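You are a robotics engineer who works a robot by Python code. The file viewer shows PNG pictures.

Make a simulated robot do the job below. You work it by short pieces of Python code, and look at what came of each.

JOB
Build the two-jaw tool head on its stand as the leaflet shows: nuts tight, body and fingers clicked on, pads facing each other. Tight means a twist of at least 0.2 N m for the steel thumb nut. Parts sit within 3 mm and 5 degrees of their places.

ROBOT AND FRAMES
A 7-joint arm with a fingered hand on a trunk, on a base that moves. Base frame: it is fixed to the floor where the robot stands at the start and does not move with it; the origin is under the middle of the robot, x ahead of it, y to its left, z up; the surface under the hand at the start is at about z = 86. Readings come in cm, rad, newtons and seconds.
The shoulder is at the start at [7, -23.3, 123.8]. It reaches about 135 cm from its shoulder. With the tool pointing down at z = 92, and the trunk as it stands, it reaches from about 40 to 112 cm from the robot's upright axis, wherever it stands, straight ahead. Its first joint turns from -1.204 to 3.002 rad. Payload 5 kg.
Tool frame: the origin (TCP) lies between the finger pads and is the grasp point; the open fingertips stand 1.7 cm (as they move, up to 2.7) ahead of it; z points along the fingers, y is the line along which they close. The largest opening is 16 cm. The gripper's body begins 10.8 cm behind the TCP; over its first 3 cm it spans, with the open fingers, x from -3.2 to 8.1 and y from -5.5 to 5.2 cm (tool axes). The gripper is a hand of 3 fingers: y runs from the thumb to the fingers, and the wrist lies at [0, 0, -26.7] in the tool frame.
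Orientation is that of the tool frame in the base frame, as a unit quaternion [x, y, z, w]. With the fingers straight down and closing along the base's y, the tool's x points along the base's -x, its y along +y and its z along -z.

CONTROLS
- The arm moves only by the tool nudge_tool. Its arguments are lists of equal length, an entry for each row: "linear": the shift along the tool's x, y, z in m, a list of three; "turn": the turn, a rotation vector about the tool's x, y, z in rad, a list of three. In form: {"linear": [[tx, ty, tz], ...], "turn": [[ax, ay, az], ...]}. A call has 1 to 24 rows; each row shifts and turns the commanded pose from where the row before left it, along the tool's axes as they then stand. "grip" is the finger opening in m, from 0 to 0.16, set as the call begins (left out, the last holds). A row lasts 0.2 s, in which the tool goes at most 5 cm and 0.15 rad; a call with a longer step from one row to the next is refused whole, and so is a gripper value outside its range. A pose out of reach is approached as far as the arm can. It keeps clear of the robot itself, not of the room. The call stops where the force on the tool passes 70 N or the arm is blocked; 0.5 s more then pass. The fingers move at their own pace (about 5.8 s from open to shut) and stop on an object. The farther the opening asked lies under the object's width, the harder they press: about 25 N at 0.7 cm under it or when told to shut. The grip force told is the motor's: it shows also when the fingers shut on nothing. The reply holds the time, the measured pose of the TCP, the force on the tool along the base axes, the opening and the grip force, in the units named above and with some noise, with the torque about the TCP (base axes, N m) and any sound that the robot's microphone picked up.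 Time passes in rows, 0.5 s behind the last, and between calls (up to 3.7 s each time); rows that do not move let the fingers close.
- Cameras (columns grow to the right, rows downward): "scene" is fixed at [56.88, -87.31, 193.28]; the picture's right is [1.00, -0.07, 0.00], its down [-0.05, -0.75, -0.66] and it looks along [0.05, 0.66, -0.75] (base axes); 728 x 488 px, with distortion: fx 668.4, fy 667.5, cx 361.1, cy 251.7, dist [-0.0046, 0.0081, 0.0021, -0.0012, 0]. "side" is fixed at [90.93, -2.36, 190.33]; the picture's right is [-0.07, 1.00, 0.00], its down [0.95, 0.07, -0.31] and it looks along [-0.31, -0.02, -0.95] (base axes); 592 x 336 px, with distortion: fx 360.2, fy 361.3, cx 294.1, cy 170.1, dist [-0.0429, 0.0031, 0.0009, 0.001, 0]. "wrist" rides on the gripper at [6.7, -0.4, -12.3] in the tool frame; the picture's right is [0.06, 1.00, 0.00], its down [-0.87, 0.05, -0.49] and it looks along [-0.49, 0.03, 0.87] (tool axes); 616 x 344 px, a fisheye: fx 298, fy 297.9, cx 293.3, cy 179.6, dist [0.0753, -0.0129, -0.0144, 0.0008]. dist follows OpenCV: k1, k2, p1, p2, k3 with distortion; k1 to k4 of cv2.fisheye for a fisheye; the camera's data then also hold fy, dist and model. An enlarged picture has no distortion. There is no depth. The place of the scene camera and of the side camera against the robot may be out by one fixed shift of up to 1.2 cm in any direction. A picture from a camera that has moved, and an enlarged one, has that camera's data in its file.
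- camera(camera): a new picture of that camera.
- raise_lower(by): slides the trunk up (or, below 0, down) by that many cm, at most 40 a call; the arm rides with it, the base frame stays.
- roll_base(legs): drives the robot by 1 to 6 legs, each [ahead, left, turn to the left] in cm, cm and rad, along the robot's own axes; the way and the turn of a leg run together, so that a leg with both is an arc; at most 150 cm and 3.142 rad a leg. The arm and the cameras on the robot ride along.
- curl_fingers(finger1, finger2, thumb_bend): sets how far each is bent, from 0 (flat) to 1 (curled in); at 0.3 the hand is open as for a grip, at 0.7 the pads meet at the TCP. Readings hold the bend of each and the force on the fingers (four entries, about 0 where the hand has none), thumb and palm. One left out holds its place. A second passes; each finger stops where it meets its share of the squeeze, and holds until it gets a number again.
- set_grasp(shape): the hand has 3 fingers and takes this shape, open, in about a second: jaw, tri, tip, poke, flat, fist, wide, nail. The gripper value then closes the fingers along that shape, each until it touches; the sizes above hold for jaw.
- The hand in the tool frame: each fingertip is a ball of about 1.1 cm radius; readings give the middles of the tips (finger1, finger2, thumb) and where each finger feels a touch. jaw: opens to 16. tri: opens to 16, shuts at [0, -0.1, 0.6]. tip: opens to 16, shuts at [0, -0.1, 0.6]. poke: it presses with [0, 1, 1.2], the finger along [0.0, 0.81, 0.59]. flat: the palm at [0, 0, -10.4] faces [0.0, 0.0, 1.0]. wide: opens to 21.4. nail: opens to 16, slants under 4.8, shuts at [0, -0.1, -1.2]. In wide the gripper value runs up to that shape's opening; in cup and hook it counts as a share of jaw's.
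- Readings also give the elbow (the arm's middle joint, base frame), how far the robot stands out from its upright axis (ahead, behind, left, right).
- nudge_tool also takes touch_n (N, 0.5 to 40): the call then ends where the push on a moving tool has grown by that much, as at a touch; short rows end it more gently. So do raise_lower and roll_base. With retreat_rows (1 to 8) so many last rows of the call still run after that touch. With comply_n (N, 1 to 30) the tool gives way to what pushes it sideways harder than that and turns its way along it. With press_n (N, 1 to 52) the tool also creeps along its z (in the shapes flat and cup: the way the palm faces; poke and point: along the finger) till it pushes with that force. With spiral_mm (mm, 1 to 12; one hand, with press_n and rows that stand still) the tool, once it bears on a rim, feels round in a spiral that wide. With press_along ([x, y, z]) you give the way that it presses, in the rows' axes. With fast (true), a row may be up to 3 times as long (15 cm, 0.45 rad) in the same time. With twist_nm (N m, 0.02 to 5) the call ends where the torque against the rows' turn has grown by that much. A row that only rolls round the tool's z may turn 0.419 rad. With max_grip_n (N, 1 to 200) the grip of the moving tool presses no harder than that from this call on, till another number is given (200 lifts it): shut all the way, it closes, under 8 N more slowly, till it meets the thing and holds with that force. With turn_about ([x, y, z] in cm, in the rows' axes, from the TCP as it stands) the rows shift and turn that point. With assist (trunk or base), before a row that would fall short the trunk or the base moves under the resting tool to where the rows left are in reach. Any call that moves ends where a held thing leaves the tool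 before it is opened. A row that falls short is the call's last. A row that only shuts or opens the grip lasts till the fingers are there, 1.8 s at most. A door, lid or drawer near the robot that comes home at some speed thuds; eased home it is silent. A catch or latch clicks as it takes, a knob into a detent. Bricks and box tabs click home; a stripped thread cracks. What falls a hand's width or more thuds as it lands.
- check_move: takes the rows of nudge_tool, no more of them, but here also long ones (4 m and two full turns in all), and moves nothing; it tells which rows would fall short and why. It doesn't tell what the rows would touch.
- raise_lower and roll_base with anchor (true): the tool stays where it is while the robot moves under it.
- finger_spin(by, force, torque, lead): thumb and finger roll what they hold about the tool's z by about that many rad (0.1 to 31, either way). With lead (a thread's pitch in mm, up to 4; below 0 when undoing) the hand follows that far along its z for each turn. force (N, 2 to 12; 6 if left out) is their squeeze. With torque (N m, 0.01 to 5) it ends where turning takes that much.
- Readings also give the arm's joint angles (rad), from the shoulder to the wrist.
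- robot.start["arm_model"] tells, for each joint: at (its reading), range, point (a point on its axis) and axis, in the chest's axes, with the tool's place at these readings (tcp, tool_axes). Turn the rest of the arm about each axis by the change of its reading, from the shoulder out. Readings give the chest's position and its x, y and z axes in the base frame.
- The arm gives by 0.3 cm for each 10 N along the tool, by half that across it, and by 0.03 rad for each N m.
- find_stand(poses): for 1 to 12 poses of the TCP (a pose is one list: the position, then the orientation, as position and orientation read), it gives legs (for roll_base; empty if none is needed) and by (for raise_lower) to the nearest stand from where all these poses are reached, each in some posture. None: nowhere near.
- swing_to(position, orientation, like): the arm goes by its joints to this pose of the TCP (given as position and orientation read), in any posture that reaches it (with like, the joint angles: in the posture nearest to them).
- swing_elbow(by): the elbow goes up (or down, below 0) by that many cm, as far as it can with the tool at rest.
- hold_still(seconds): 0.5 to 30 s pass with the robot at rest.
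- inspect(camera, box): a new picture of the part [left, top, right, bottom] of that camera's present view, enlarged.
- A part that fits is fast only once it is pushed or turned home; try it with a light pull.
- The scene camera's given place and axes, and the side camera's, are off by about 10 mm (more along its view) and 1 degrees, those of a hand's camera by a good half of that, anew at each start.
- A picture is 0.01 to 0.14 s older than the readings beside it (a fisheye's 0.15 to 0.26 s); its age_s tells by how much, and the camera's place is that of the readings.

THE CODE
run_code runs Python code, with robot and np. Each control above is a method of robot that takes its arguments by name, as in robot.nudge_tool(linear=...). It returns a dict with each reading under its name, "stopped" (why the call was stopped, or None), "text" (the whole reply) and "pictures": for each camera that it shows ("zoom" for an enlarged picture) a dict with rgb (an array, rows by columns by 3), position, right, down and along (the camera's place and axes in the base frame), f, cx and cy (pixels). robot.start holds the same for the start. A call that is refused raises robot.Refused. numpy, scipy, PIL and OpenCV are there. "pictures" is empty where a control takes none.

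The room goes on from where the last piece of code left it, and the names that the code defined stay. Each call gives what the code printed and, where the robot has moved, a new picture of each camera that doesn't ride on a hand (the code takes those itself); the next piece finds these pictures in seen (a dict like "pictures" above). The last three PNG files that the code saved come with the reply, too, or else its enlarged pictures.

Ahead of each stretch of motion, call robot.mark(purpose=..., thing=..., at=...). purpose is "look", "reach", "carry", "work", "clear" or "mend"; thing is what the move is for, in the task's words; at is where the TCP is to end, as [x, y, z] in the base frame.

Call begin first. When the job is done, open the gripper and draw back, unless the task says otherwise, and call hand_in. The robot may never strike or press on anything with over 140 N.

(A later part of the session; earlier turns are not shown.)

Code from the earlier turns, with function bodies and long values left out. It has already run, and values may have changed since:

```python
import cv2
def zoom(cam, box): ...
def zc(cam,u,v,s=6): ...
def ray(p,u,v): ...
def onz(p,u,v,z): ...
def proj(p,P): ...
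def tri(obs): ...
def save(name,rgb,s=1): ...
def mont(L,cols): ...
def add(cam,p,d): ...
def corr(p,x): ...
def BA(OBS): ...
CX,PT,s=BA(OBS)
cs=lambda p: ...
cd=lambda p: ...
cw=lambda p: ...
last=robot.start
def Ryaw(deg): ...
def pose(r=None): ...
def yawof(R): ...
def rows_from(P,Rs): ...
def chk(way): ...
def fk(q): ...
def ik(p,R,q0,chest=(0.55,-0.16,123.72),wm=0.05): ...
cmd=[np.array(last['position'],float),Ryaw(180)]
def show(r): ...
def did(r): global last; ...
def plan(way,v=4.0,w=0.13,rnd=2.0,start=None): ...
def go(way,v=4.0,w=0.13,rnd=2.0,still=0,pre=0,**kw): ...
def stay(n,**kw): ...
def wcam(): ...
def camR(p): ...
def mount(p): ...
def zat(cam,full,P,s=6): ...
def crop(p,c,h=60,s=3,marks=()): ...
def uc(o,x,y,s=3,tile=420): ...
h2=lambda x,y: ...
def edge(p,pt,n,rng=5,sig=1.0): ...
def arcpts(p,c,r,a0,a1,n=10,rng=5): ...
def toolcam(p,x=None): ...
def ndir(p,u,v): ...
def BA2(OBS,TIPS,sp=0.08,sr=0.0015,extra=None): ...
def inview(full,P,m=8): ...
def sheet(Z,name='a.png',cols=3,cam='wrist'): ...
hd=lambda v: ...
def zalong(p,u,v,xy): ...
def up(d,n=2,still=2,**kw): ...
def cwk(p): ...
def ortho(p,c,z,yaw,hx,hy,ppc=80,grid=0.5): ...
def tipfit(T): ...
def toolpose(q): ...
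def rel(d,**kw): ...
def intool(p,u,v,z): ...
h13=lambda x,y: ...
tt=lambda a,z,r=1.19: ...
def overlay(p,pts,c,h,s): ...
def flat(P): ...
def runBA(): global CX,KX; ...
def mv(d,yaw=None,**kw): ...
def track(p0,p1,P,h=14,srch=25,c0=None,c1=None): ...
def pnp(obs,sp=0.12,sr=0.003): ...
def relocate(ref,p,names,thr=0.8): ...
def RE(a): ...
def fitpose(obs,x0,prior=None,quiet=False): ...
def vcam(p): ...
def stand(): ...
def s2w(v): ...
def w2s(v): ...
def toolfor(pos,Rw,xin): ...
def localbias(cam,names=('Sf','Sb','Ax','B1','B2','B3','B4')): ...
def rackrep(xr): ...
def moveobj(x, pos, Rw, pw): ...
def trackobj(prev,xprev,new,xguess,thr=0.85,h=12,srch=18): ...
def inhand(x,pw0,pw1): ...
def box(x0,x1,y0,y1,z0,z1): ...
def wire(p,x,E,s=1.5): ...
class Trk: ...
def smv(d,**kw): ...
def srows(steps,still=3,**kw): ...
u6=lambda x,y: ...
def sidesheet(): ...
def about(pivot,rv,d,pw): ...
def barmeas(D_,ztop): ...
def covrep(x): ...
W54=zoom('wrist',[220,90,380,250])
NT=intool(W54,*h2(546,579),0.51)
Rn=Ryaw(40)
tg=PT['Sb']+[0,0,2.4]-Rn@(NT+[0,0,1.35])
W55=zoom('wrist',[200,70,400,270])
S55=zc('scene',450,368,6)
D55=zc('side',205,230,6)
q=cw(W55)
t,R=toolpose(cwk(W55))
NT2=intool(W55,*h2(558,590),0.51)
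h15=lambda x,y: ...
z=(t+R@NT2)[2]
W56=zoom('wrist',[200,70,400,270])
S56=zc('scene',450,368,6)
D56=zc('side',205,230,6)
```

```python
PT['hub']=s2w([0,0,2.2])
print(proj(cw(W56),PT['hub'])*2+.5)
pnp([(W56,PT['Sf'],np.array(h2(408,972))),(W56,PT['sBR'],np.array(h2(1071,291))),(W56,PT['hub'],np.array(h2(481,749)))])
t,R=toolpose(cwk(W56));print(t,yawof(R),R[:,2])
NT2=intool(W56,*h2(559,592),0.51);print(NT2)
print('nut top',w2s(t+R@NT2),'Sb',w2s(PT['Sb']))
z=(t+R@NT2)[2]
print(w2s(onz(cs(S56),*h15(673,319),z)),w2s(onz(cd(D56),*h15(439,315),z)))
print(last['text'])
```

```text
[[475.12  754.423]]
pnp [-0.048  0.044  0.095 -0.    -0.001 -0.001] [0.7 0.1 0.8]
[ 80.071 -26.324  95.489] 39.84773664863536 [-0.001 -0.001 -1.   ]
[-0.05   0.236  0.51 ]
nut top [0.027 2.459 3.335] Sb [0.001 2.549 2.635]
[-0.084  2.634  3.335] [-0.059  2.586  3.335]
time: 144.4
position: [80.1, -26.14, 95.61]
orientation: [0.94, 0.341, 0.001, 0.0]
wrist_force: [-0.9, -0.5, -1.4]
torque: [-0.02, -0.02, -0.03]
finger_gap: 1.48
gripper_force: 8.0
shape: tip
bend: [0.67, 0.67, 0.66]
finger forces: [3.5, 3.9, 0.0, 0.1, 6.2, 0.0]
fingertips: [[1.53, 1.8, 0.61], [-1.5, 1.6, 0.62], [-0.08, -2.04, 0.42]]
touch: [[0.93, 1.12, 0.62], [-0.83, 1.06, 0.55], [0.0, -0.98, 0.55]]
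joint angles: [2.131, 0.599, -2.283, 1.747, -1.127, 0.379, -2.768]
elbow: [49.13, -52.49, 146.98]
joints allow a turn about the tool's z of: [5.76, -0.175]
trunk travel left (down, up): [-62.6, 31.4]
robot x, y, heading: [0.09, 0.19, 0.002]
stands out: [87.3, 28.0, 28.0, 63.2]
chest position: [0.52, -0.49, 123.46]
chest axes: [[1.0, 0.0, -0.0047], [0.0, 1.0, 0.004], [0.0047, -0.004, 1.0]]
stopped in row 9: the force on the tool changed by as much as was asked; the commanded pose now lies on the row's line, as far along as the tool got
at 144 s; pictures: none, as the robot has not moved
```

```python
r=did(robot.nudge_tool(linear=[[0,0,0.0008]]*3+[[0,0,0]]*3,turn=[[0,0,0]]*6,touch_n=3))
W57=zoom('wrist',[200,70,400,270]);save('a.png',W57['rgb'],2)
S57=zc('scene',450,368,6);save('b.png',S57['rgb'],1.5)
t,R=relocate(W56,W57,['Sf','sBR','hub']);print(w2s(t))
```

```text
t 145.8 pos [80.1, -26.15, 95.59] yaw 39.88 z [0.002 0.001] F [-1.3, -0.3, -1.3] T [-0.04, -0.03, 0.0] gap 1.49 gf 8.6 STOP: stopped in row 4: the force on the tool changed by as much as was asked; the commanded pose now lies on the row's line, as far along as the tool got
    {'finger forces': [3.8, 3.9, 0.0, 0.1, 6.9, 0.1], 'fingertips': [[1.53, 1.8, 0.61], [-1.5, 1.6, 0.62], [-0.08, -2.04, 0.42]], 'touch': [[0.88, 1.07, 0.6], [-0.91, 1.0, 0.66], [-0.06, -0.94, 0.4]], 'joint angles': [2.131, 0.599, -2.283, 1.747, -1.127, 0.379, -2.77], "joints allow a turn about the tool's z of": [5.76, -0.175], 'stopped in row 4': "the force on the tool changed by as much as was asked; the commanded pose now lies on the row's line, as far along as the tool got"}
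Sf 1.0; sBR 0.99; hub 0.99; pnp [-0.038  0.028  0.085 -0.    -0.001 -0.   ] [0.2 0.2 0.2]
tool [ 80.085 -26.326  95.473] yaw 39.83 [-0.002 -0.001 -1.   ] read [80.1, -26.15, 95.59] cmd [ 80.1  -26.14  95.61]
[-0.206  2.46   3.828]
at 146 s; pictures: scene, side, a.png, b.png
```

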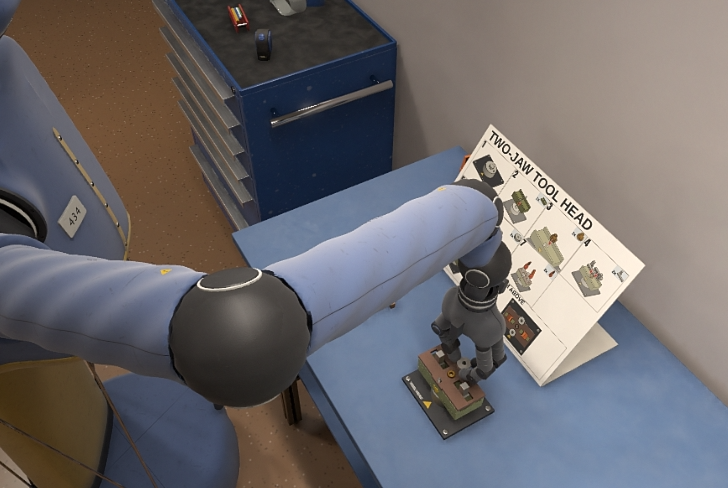

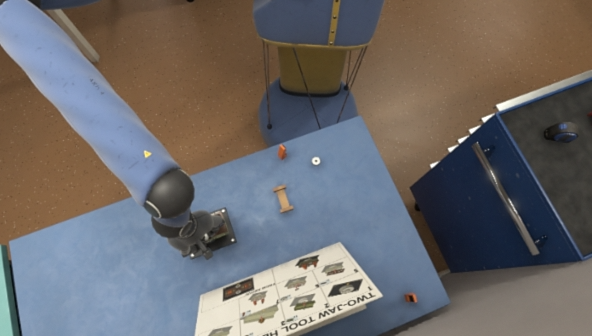

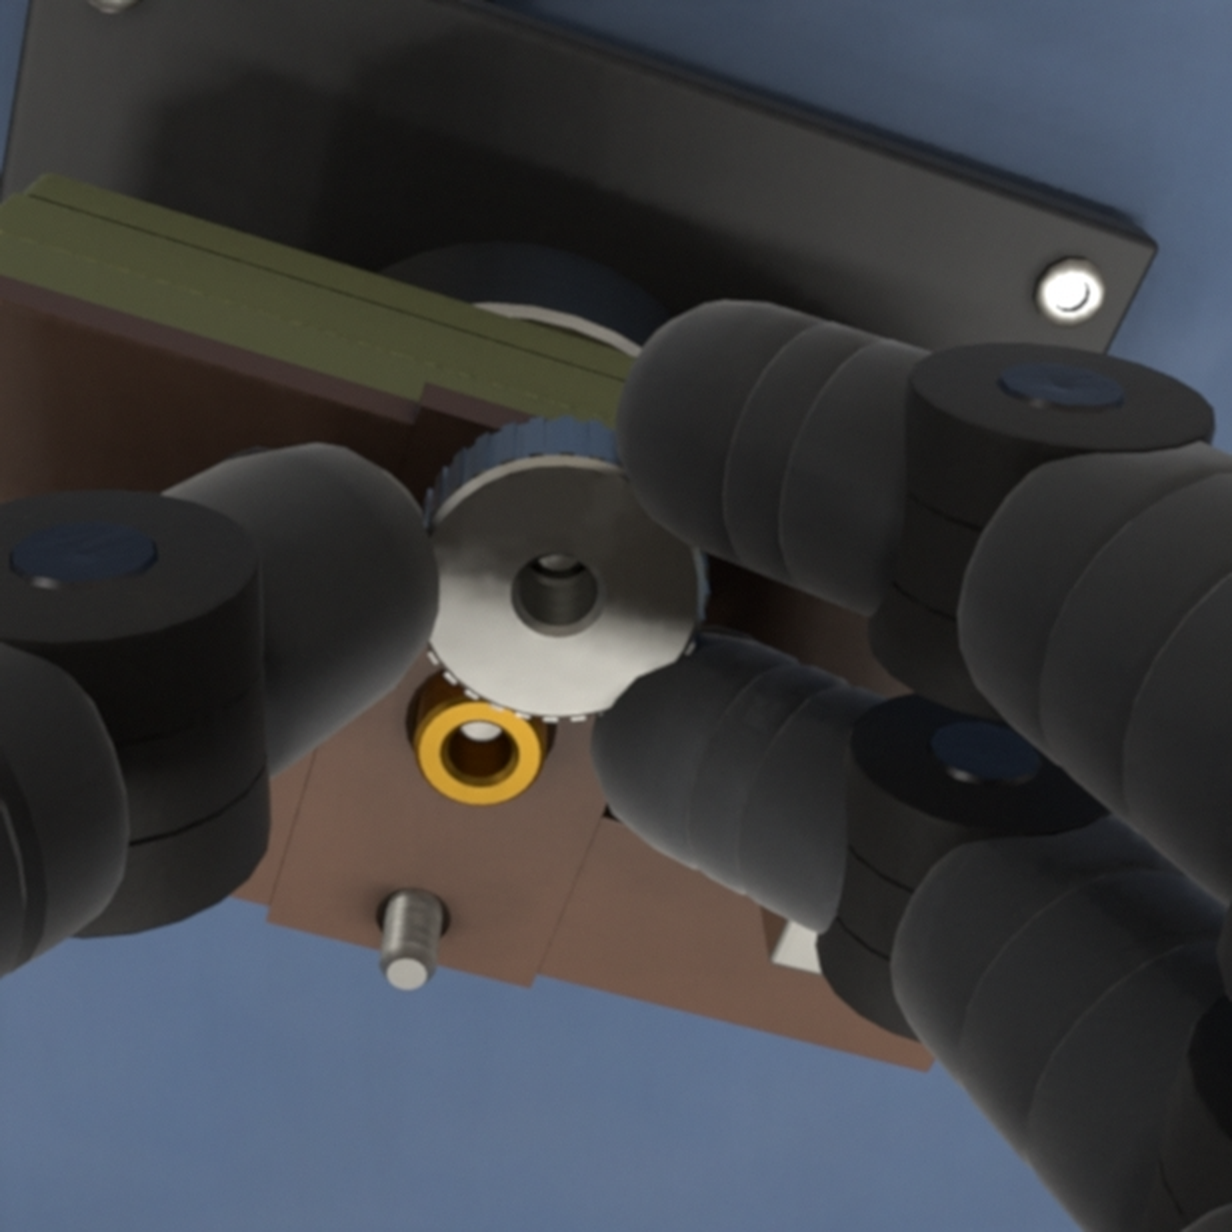

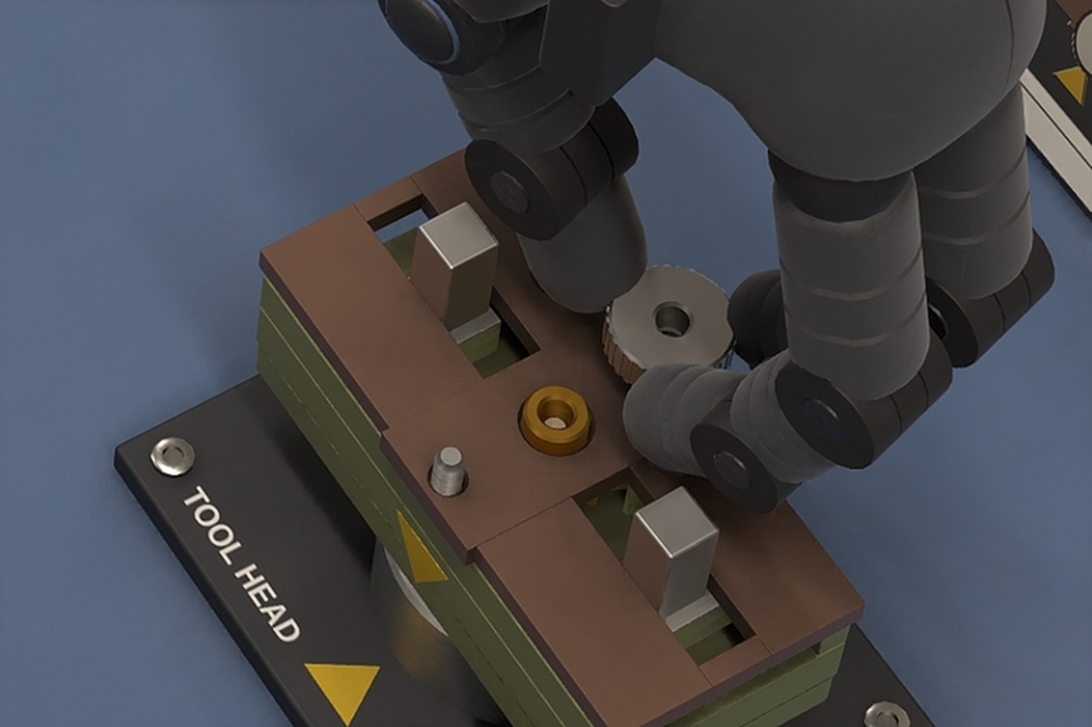

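```python
N0=zoom('wrist',[260,135,320,195])
robot.mark(purpose='work',thing='thumb nut',at=last['position'])
r=did(robot.finger_spin(by=0.4,force=6,torque=0.15,lead=1.0));print(r['text'])
N1=zoom('wrist',[260,135,320,195])
W58=zoom('wrist',[200,70,400,270]);save('a.png',W58['rgb'],2)
S58=zc('scene',450,368,6);save('b.png',S58['rgb'],1.5)
save('c.png',np.hstack([N0['rgb'],N1['rgb']]))
```

```text
t 149.5 pos [80.12, -26.14, 95.58] yaw 17.02 z [-0.003  0.004] F [-0.3, 2.1, 0.8] T [-0.04, 0.02, -0.03] gap 2.24 gf 0.0 STOP: None
    {'mean force': [0.65, 0.3, 1.02], 'finger forces': [0.0, 1.4, 0.0, 0.0, 0.0, 0.0], 'fingertips': [[1.48, 2.11, 0.64], [-1.46, 1.96, 0.64], [-0.02, -2.2, 0.52]], 'touch': [None, [-1.52, 3.82, 0.43], None], 'joint angles': [2.054, 0.642, -2.15, 1.731, -1.239, 0.33, -2.409], 'fingers rolled': 0.401, 'strokes': 1}
time: 149.5
position: [80.12, -26.14, 95.58]
orientation: [0.989, 0.148, -0.001, -0.002]
wrist_force: [-0.3, 2.1, 0.8]
mean force: [0.65, 0.3, 1.02]
torque: [-0.04, 0.02, -0.03]
finger_gap: 2.24
gripper_force: 0.0
shape: tip
bend: [0.65, 0.66, 0.64]
finger forces: [0.0, 1.4, 0.0, 0.0, 0.0, 0.0]
fingertips: [[1.48, 2.11, 0.64], [-1.46, 1.96, 0.64], [-0.02, -2.2, 0.52]]
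touch: [-, [-1.52, 3.82, 0.43], -]
joint angles: [2.054, 0.642, -2.15, 1.731, -1.239, 0.33, -2.409]
elbow: [49.14, -54.44, 143.61]
trunk travel left (down, up): [-62.6, 31.4]
robot x, y, heading: [0.09, 0.19, 0.002]
stands out: [88.8, 28.0, 28.0, 65.0]
chest position: [0.52, -0.47, 123.42]
chest axes: [[1.0, 0.0, -0.0047], [0.0, 1.0, 0.0039], [0.0047, -0.0039, 1.0]]
fingers rolled: 0.401
strokes: 1
at 150 s; pictures: scene, side, a.png, b.png, c.png
```

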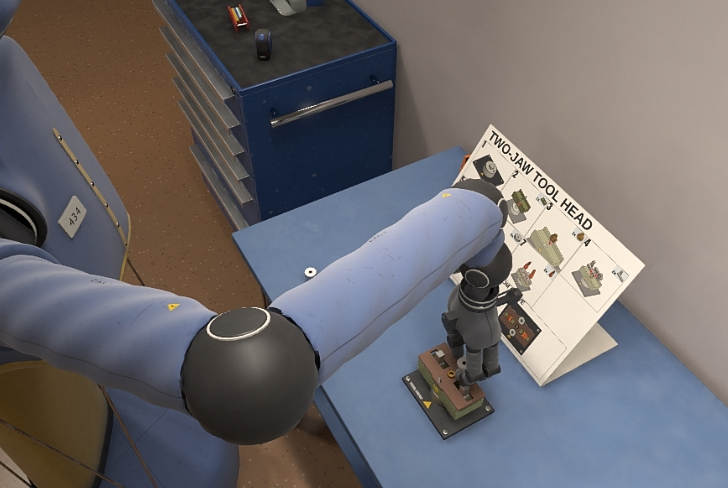

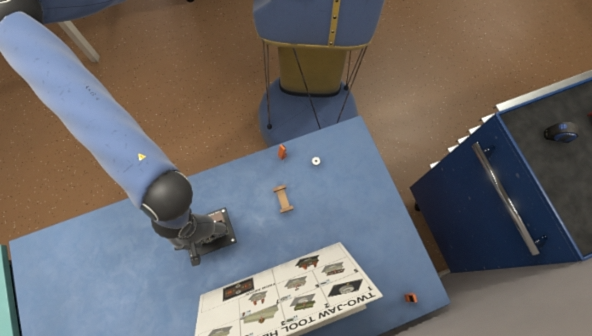

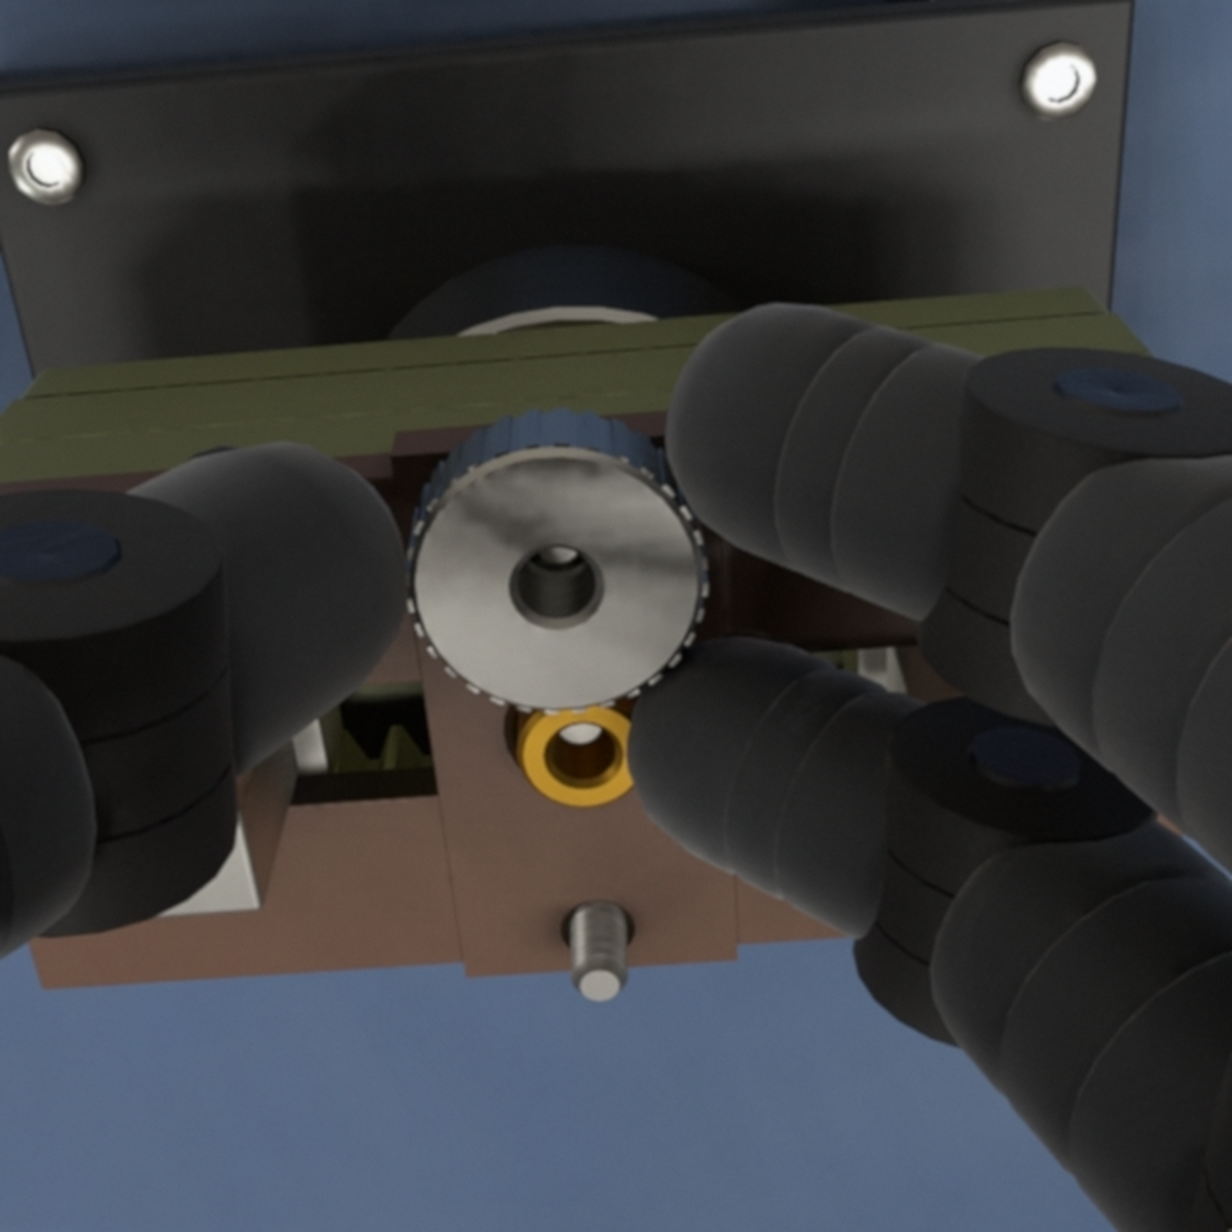

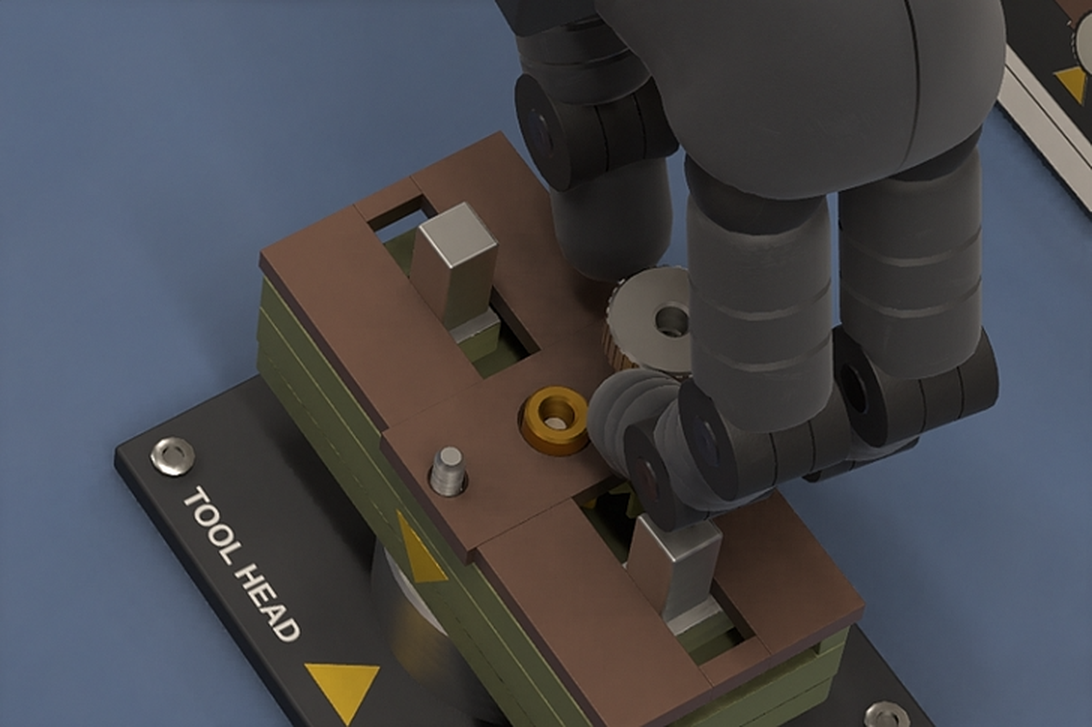

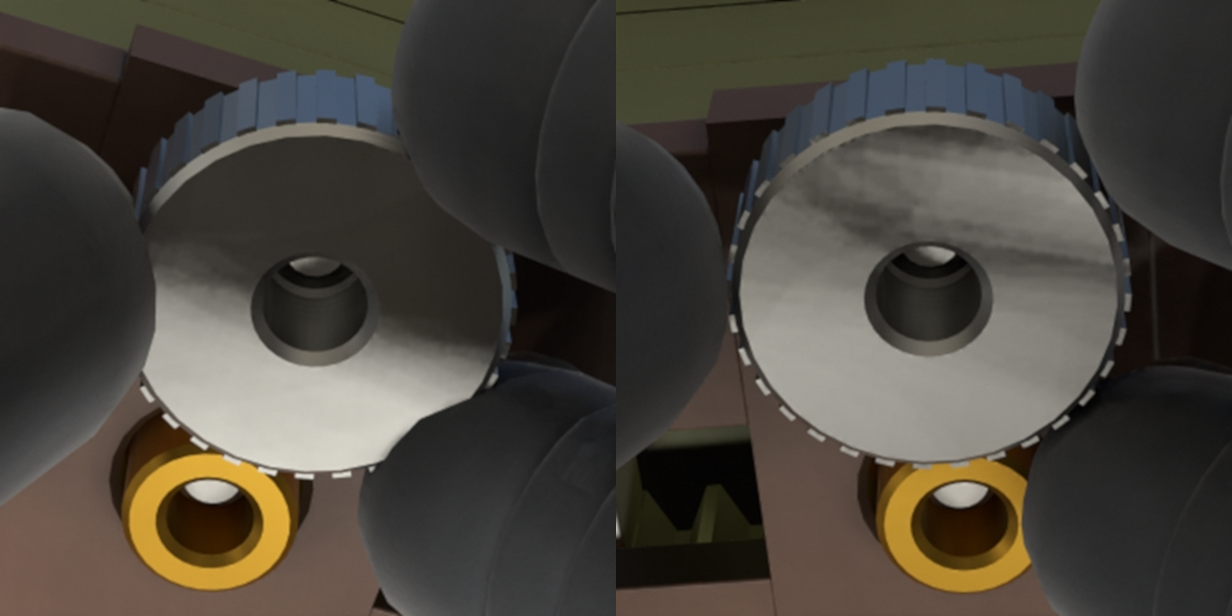

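```python
print(intool(W58,*h2(556,585),0.51))
Z3=[0,0,0]
r=did(robot.nudge_tool(linear=[[-0.0005,0,-0.002],[-0.0003,0,-0.0018]],turn=[Z3]*2))
r=stay(3,grip=0.0,max_grip_n=5)
r=did(robot.nudge_tool(linear=[Z3]*10,turn=[[0,0,0.12]]+[[0,0,0.22]]*6+[Z3]*3,turn_about=[0,0.24,0],twist_nm=0.1))
W59=zoom('wrist',[200,70,400,270]);save('a.png',W59['rgb'],2)
S59=zc('scene',450,368,6);save('b.png',S59['rgb'],1.5)
```

```text
[0.015 0.207 0.51 ]
t 150.4 pos [80.08, -26.12, 95.94] yaw 17.02 z [-0.003  0.004] F [-0.2, 0.6, 0.8] T [-0.04, -0.01, -0.02] gap 2.15 gf 0.1 STOP: None
    {'finger forces': [0.1, 0.6, 0.1, 0.0, 0.0, 0.0], 'fingertips': [[1.48, 2.11, 0.64], [-1.46, 2.2, 0.69], [-0.02, -2.2, 0.52]], 'touch': [None, [-1.36, 3.79, 0.71], None], 'joint angles': [2.058, 0.644, -2.149, 1.733, -1.243, 0.333, -2.409], "joints allow a turn about the tool's z of": [5.411, -0.698]}
t 151.7 pos [80.07, -26.1, 95.96] yaw 17.02 z [-0.003  0.004] F [0.1, 0.3, 0.8] T [0.01, 0.03, -0.01] gap 1.44 gf 3.8 STOP: None
    {'mean force': [-0.31, 0.39, 0.76], 'finger forces': [1.7, 1.2, 0.0, 0.0, 3.5, 0.1], 'fingertips': [[1.43, 1.77, 0.6], [-1.55, 1.52, 0.53], [-0.05, -2.02, 0.43]], 'touch': [[0.84, 1.21, 0.84], [-0.92, 0.85, 0.72], [0.0, -1.12, 0.78]], 'joint angles': [2.058, 0.644, -2.149, 1.733, -1.243, 0.333, -2.409], "joints allow a turn about the tool's z of": [5.411, -0.698]}
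t 153.8 pos [80.32, -26.3, 95.96] yaw 294.40 z [0.002 0.003] F [0.3, 5.7, 1.1] T [0.05, -0.01, 0.02] gap 1.52 gf 5.0 STOP: None
    {'mean force': [-0.12, 5.4, 1.71], 'finger forces': [1.3, 3.6, 0.0, 0.0, 5.6, 0.0], 'fingertips': [[1.51, 1.74, 0.61], [-1.42, 1.32, 0.65], [-0.05, -2.02, 0.43]], 'touch': [[0.93, 0.96, 0.78], [-0.93, 0.9, 0.85], [0.14, -1.16, 0.75]], 'joint angles': [2.023, 0.66, -2.093, 1.721, -1.285, 0.309, -0.981], "joints allow a turn about the tool's z of": [4.014, -2.094]}
at 154 s; pictures: scene, side, a.png, b.png
```

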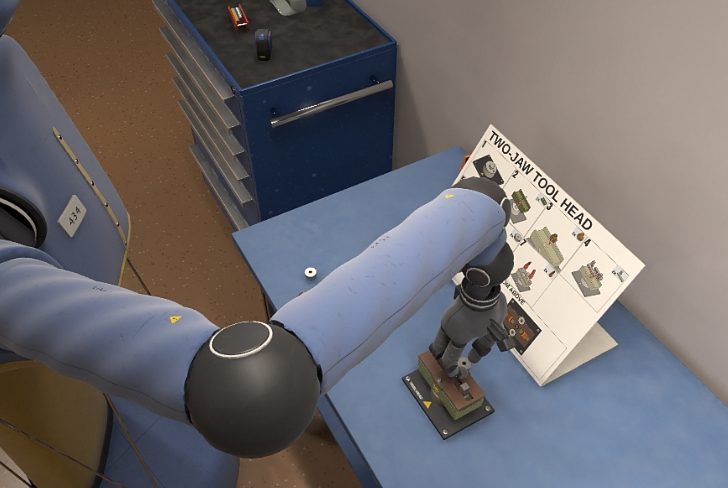

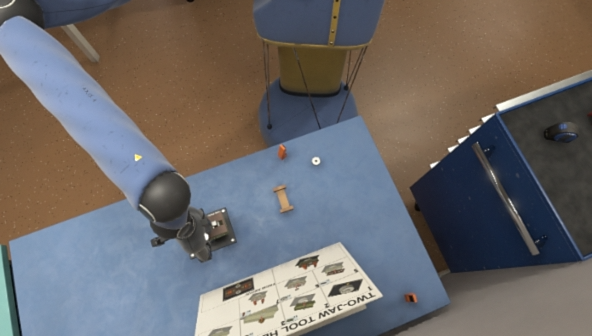

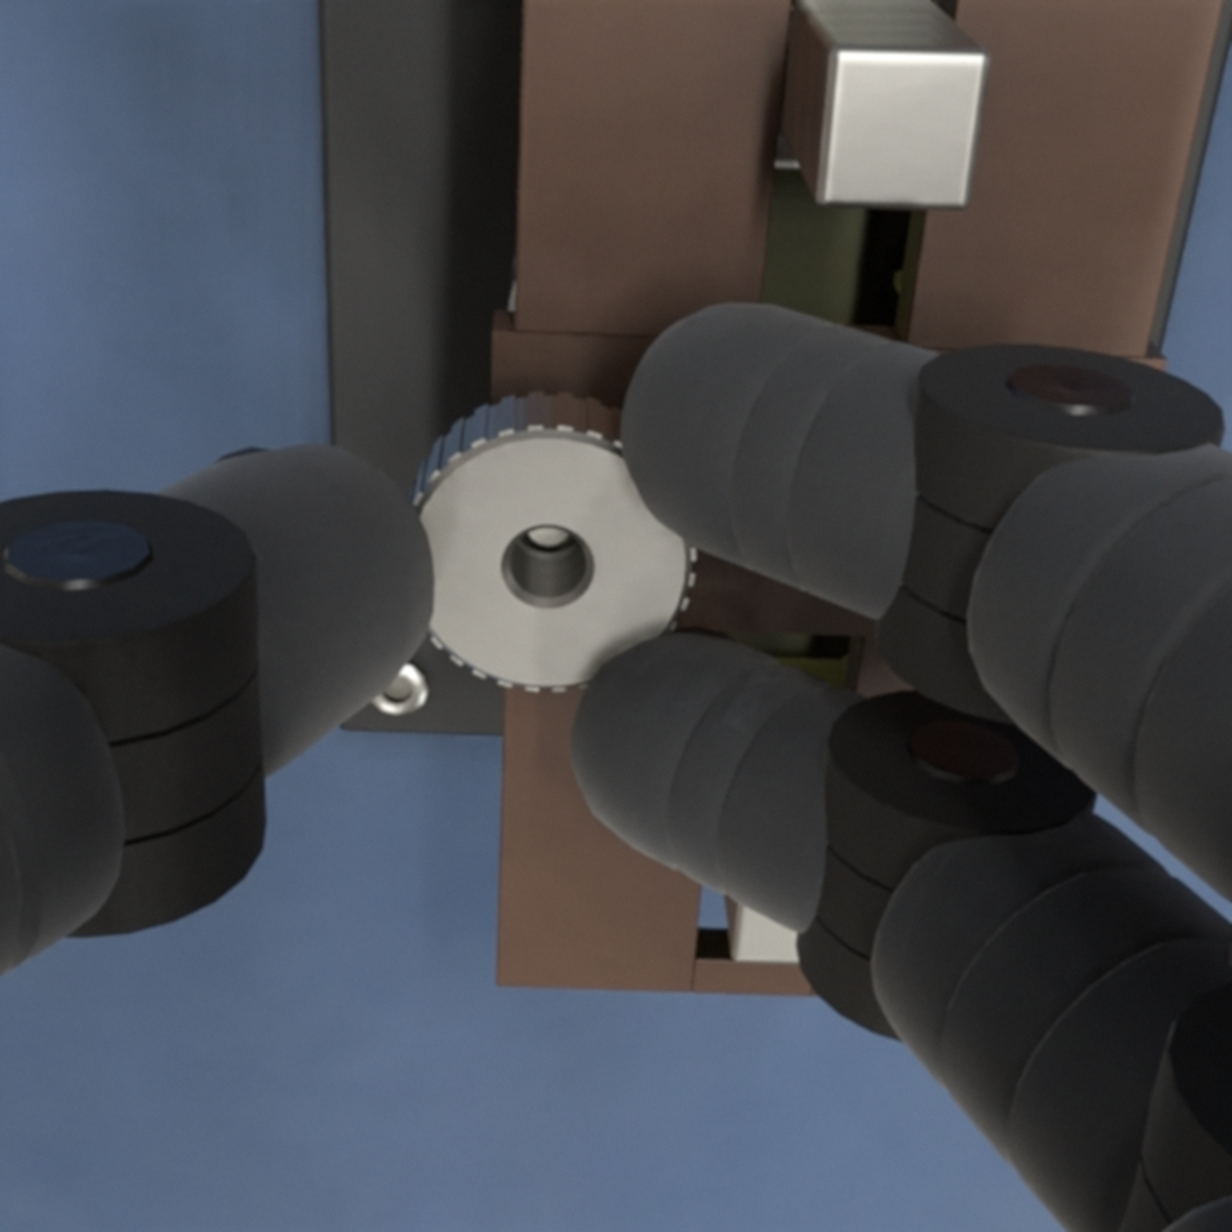

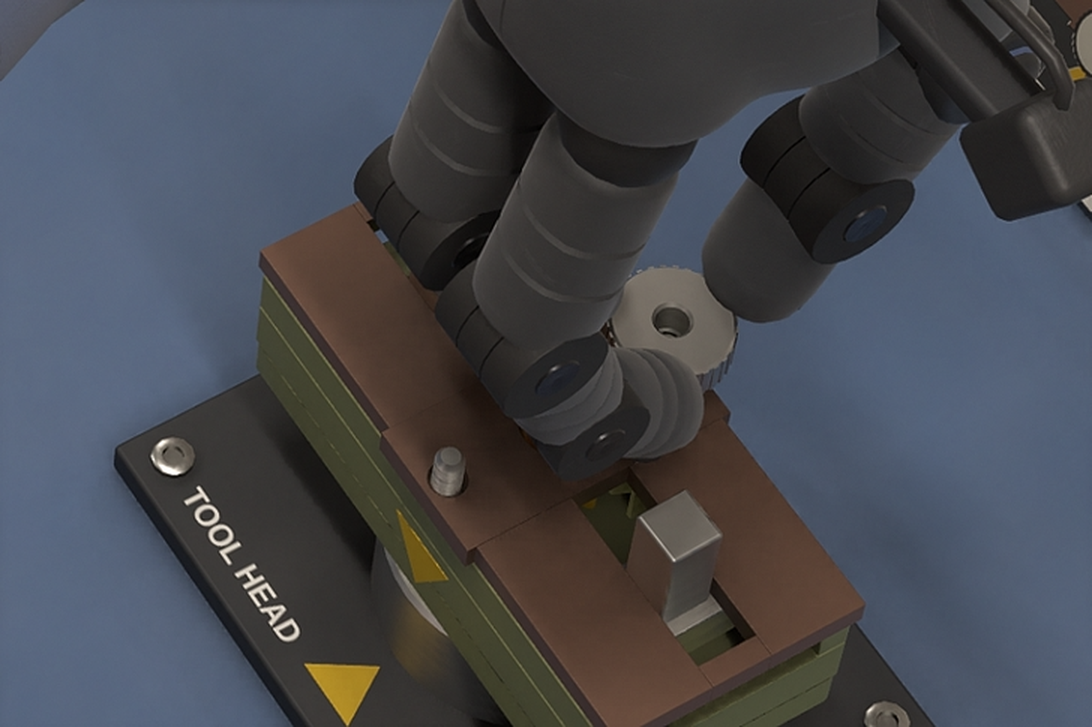

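```python
def twist(ang,w=0.3,ecc=(0,0.22),first=(0,0,0),dz=0,still=3,**kw):
    n=int(np.ceil((abs(ang)-0.28)/w));s=np.sign(ang)
    a=[0.14]+[(abs(ang)-0.28)/n]*n+[0.14]
    L=[(np.array(first,float)/100).tolist()]+[Z3]*n+[[0,0,dz/100]]
    return did(robot.nudge_tool(linear=L+[Z3]*still,turn=[[0,0,float(s*x)] for x in a]+[Z3]*still,turn_about=[ecc[0],ecc[1],0],**kw))
def ease(k=60):
    F=np.array(last.get('mean force',last['wrist_force']));d=pose()[1].T@F/k;d[2]=0;return d
r=twist(3.76,0.3,first=ease(),twist_nm=0.1)
W60=zoom('wrist',[200,70,400,270]);save('a.png',W60['rgb'],2)
S60=zc('scene',450,368,6);save('b.png',S60['rgb'],1.5)
```

```text
t 157.3 pos [79.93, -26.46, 95.99] yaw 78.97 z [ 0.004 -0.002] F [2.2, 0.9, 3.8] T [0.02, -0.06, 0.04] gap 1.47 gf 5.0 STOP: None
    {'mean force': [3.28, 1.18, 4.11], 'finger forces': [3.3, 4.3, 0.1, 0.0, 2.9, 0.1], 'fingertips': [[1.51, 1.74, 0.61], [-1.44, 1.64, 0.59], [-0.06, -1.8, 0.36]], 'touch': [[0.93, 1.07, 0.89], [-0.94, 1.01, 0.92], [0.03, -0.9, 0.88]], 'joint angles': [2.0, 0.672, -2.051, 1.73, -1.319, 0.286, 2.78], "joints allow a turn about the tool's z of": [0.175, -5.934]}
at 157 s; pictures: scene, side, a.png, b.png
```

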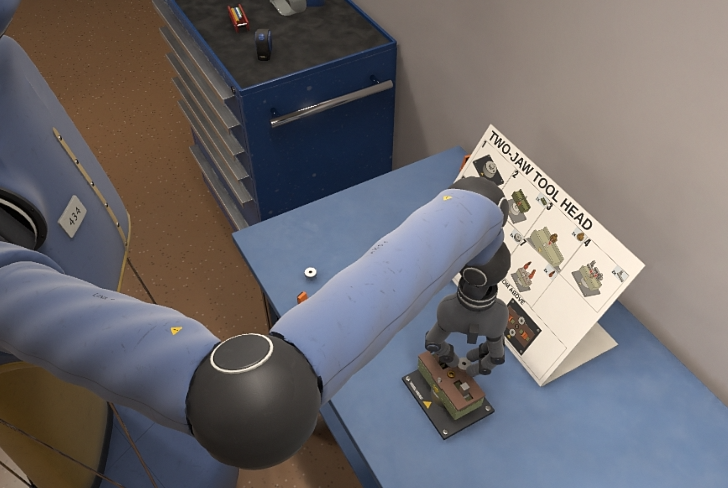

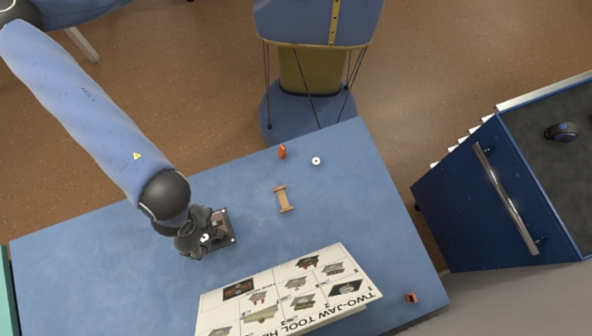

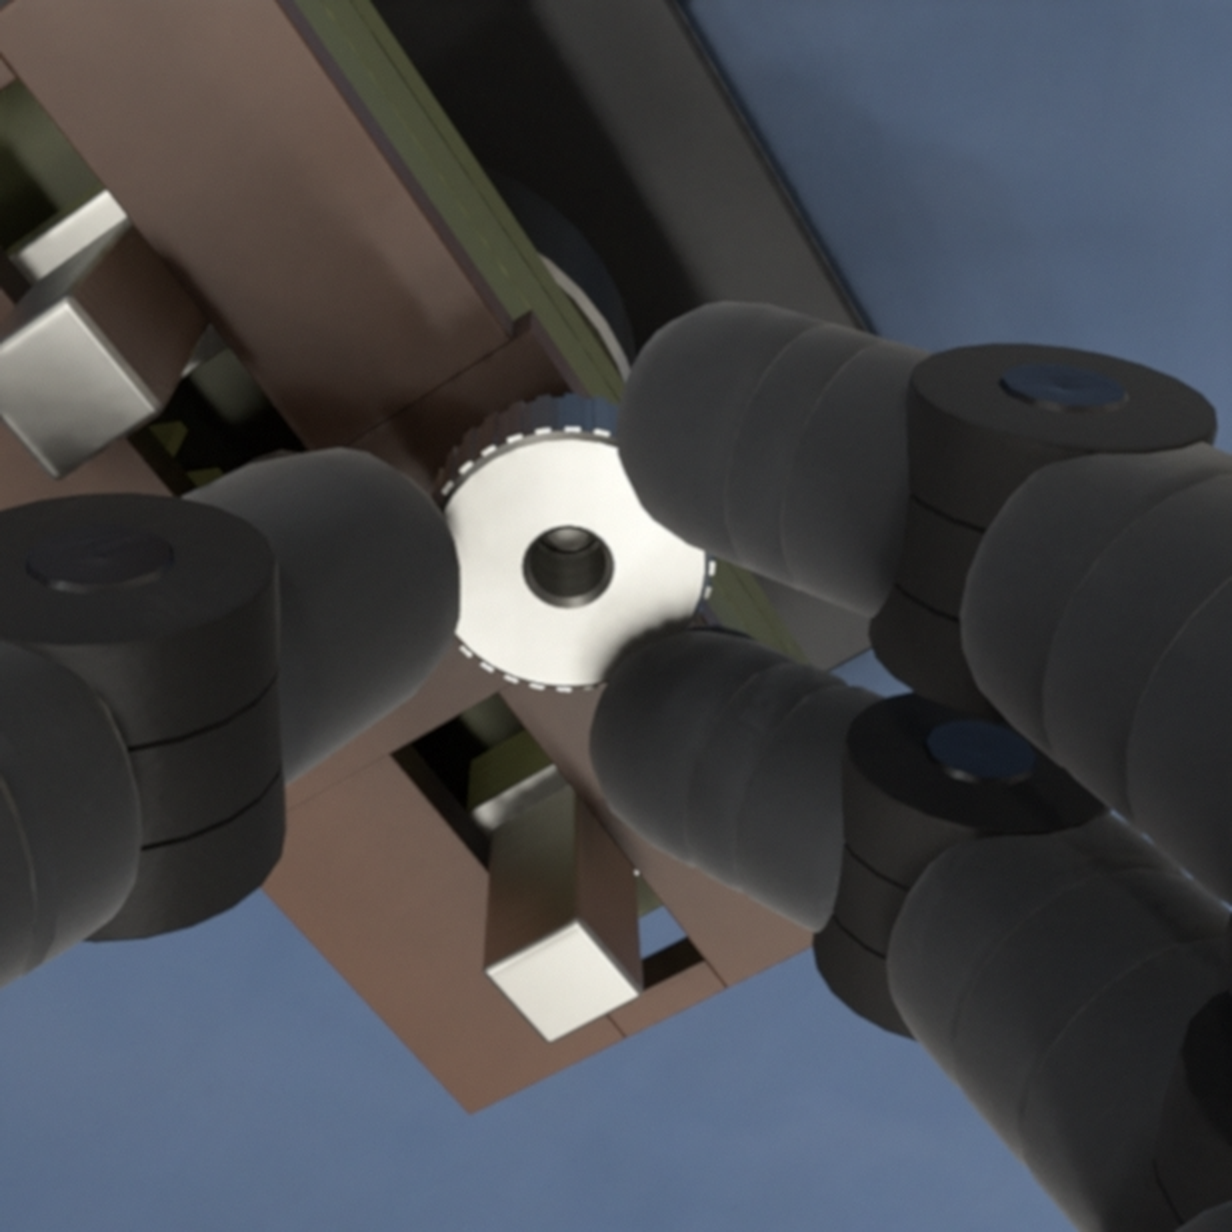

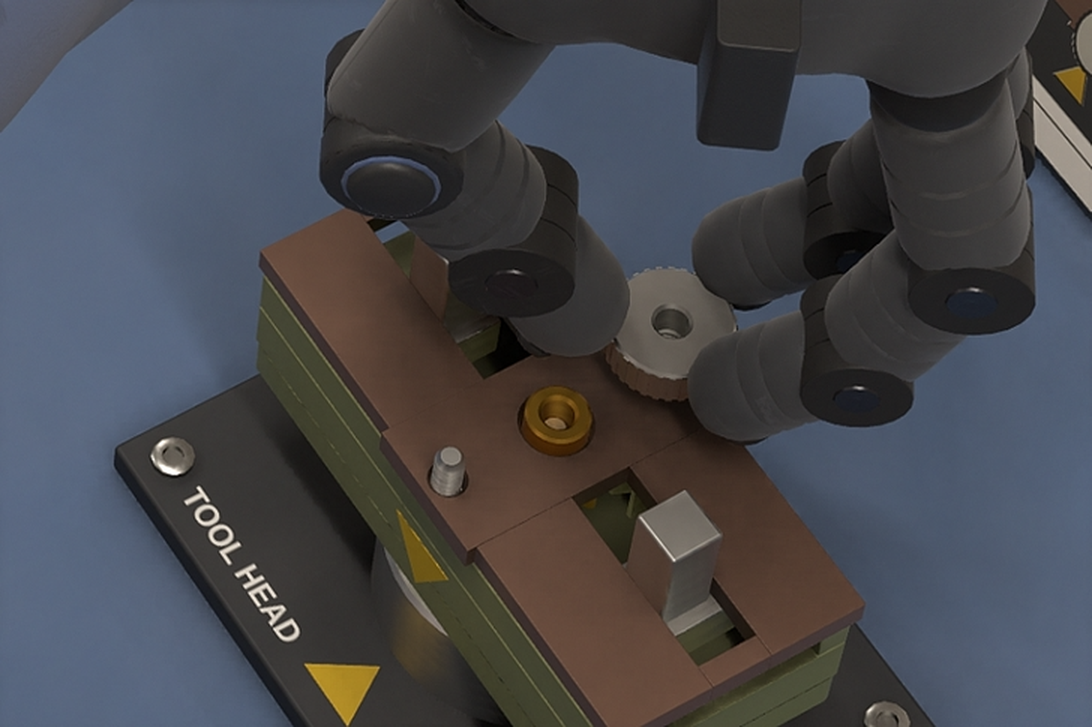

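```python
from scipy.ndimage import map_coordinates as mc
from scipy.optimize import minimize
def ringfit(q,rgb,c,rad=0.385,span=0.35):
    g=cv2.GaussianBlur(rgb.astype(np.float32).mean(2),(0,0),0.8)
    a=np.linspace(0,2*np.pi,72,endpoint=False);U=np.stack([np.cos(a),np.sin(a),0*a],1)
    def sc(d):
        C=c+[d[0],d[1],0];v=[]
        for rr in (rad+0.03,rad-0.03):
            uv=proj(q,C+rr*U);v.append(mc(g,[uv[:,1],uv[:,0]],order=1))
        return -np.mean(np.tanh((v[0]-v[1])/(v[0]+5)*3))
    G=[(x,y) for x in np.arange(-span,span+.01,.035) for y in np.arange(-span,span+.01,.035)]
    b=min(G,key=sc);s=minimize(sc,b,method='Nelder-Mead',options=dict(xatol=1e-3,initial_simplex=np.array(b)+[[0,0],[.02,0],[0,.02]]))
    return c+[s.x[0],s.x[1],0],-s.fun
def nutz(Sp,name):
    c=PT[name].copy();c[2]=s2w([0,0,3.2])[2]
    P,s=ringfit(cs(Sp),Sp['rgb'],c);uv=proj(cs(Sp),P)[0]
    zs=np.linspace(2.6,4.2,321);uvs=proj(cs(Sp),np.array([[c[0],c[1],s2w([0,0,z])[2]] for z in zs]))
    k=np.argmin(np.linalg.norm(uvs-uv,axis=1));return round(zs[k],3),uv.round(2),round(s,2)
for Sp in (S56,S57,S59,S60): print(nutz(Sp,'Sb'))
for Wp,z in ((W57,.5),(W58,.51),(W59,.9),(W60,.97)): print(ringfit(toolcam(Wp),Wp['rgb'],np.array([0,.22,z])))
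def rewind(ang,lift=0.55,down=None,gap=2.0,ecc=(0,0.22),first=(0,0,0)):
    down=lift if down is None else down
    n=int(np.ceil((ang-0.28)/0.41))
    a=[0,0,0.14]+[(ang-0.28)/n]*n+[0.14,0,0]
    L=[((np.array(first)+[0,0,-lift*0.3])/100).tolist(),[0,0,-lift*0.004],[0,0,-lift*0.003]]+[Z3]*n+[[0,0,down/100],Z3,Z3]
    return did(robot.nudge_tool(linear=L,turn=[[0,0,-float(x)] for x in a],turn_about=[ecc[0],ecc[1],0],grip=gap/100))
r=rewind(5.6,first=ease())
W61=zoom('wrist',[200,70,400,270]);save('a.png',W61['rgb'],2)
S61=zc('scene',450,368,6);save('b.png',S61['rgb'],1.5)
print(nutz(S61,'Sb'),ringfit(toolcam(W61),W61['rgb'],np.array([0,.22,.97])))
t,R=relocate(W56,W61,['Sf','sBR','hub']);print(w2s(t))
```

```text
(np.float64(3.47), array([446.68, 213.05]), np.float64(0.63))
(np.float64(3.47), array([446.69, 213.05]), np.float64(0.63))
(np.float64(3.425), array([446.83, 213.95]), np.float64(0.62))
(np.float64(3.325), array([447.06, 215.9 ]), np.float64(0.56))
(array([-0.035,  0.188,  0.5  ]), np.float64(0.610816240310669))
(array([0.05 , 0.184, 0.51 ]), np.float64(0.7297009229660034))
(array([0.035, 0.153, 0.9  ]), np.float64(0.7061060667037964))
(array([-0.031,  0.313,  0.97 ]), np.float64(0.9148371815681458))
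t 161.6 pos [80.04, -26.09, 95.98] yaw 39.99 z [0. 0.] F [0.5, -0.1, 0.7] T [-0.02, 0.01, 0.0] gap 1.96 gf 0.1 STOP: None
    {'mean force': [0.3, 0.02, -0.24], 'finger forces': [0.0, 0.1, 0.0, 0.1, 0.0, 0.0], 'fingertips': [[1.57, 2.0, 0.63], [-1.5, 2.0, 0.69], [0.02, -2.17, 0.52]], 'joint angles': [2.264, 0.489, -2.527, 1.775, -0.89, 0.473, -2.681], "joints allow a turn about the tool's z of": [5.76, -0.175]}
(np.float64(3.44), array([448.31, 214.03]), np.float64(0.58)) (array([0.005, 0.219, 0.97 ]), np.float64(0.5951650738716125))
Sf 0.99; sBR 0.98; hub 0.99; pnp [ 0.129 -0.05   0.13   0.     0.    -0.001] [0.6 0.4 0.1]
tool [ 80.012 -26.336  95.775] yaw 39.94 [-0.001 -0.002 -1.   ] read [80.04, -26.09, 95.98] cmd [ 80.1  -26.14  95.61]
[-0.227  2.391  4.13 ]
at 162 s; pictures: scene, side, a.png, b.png
```

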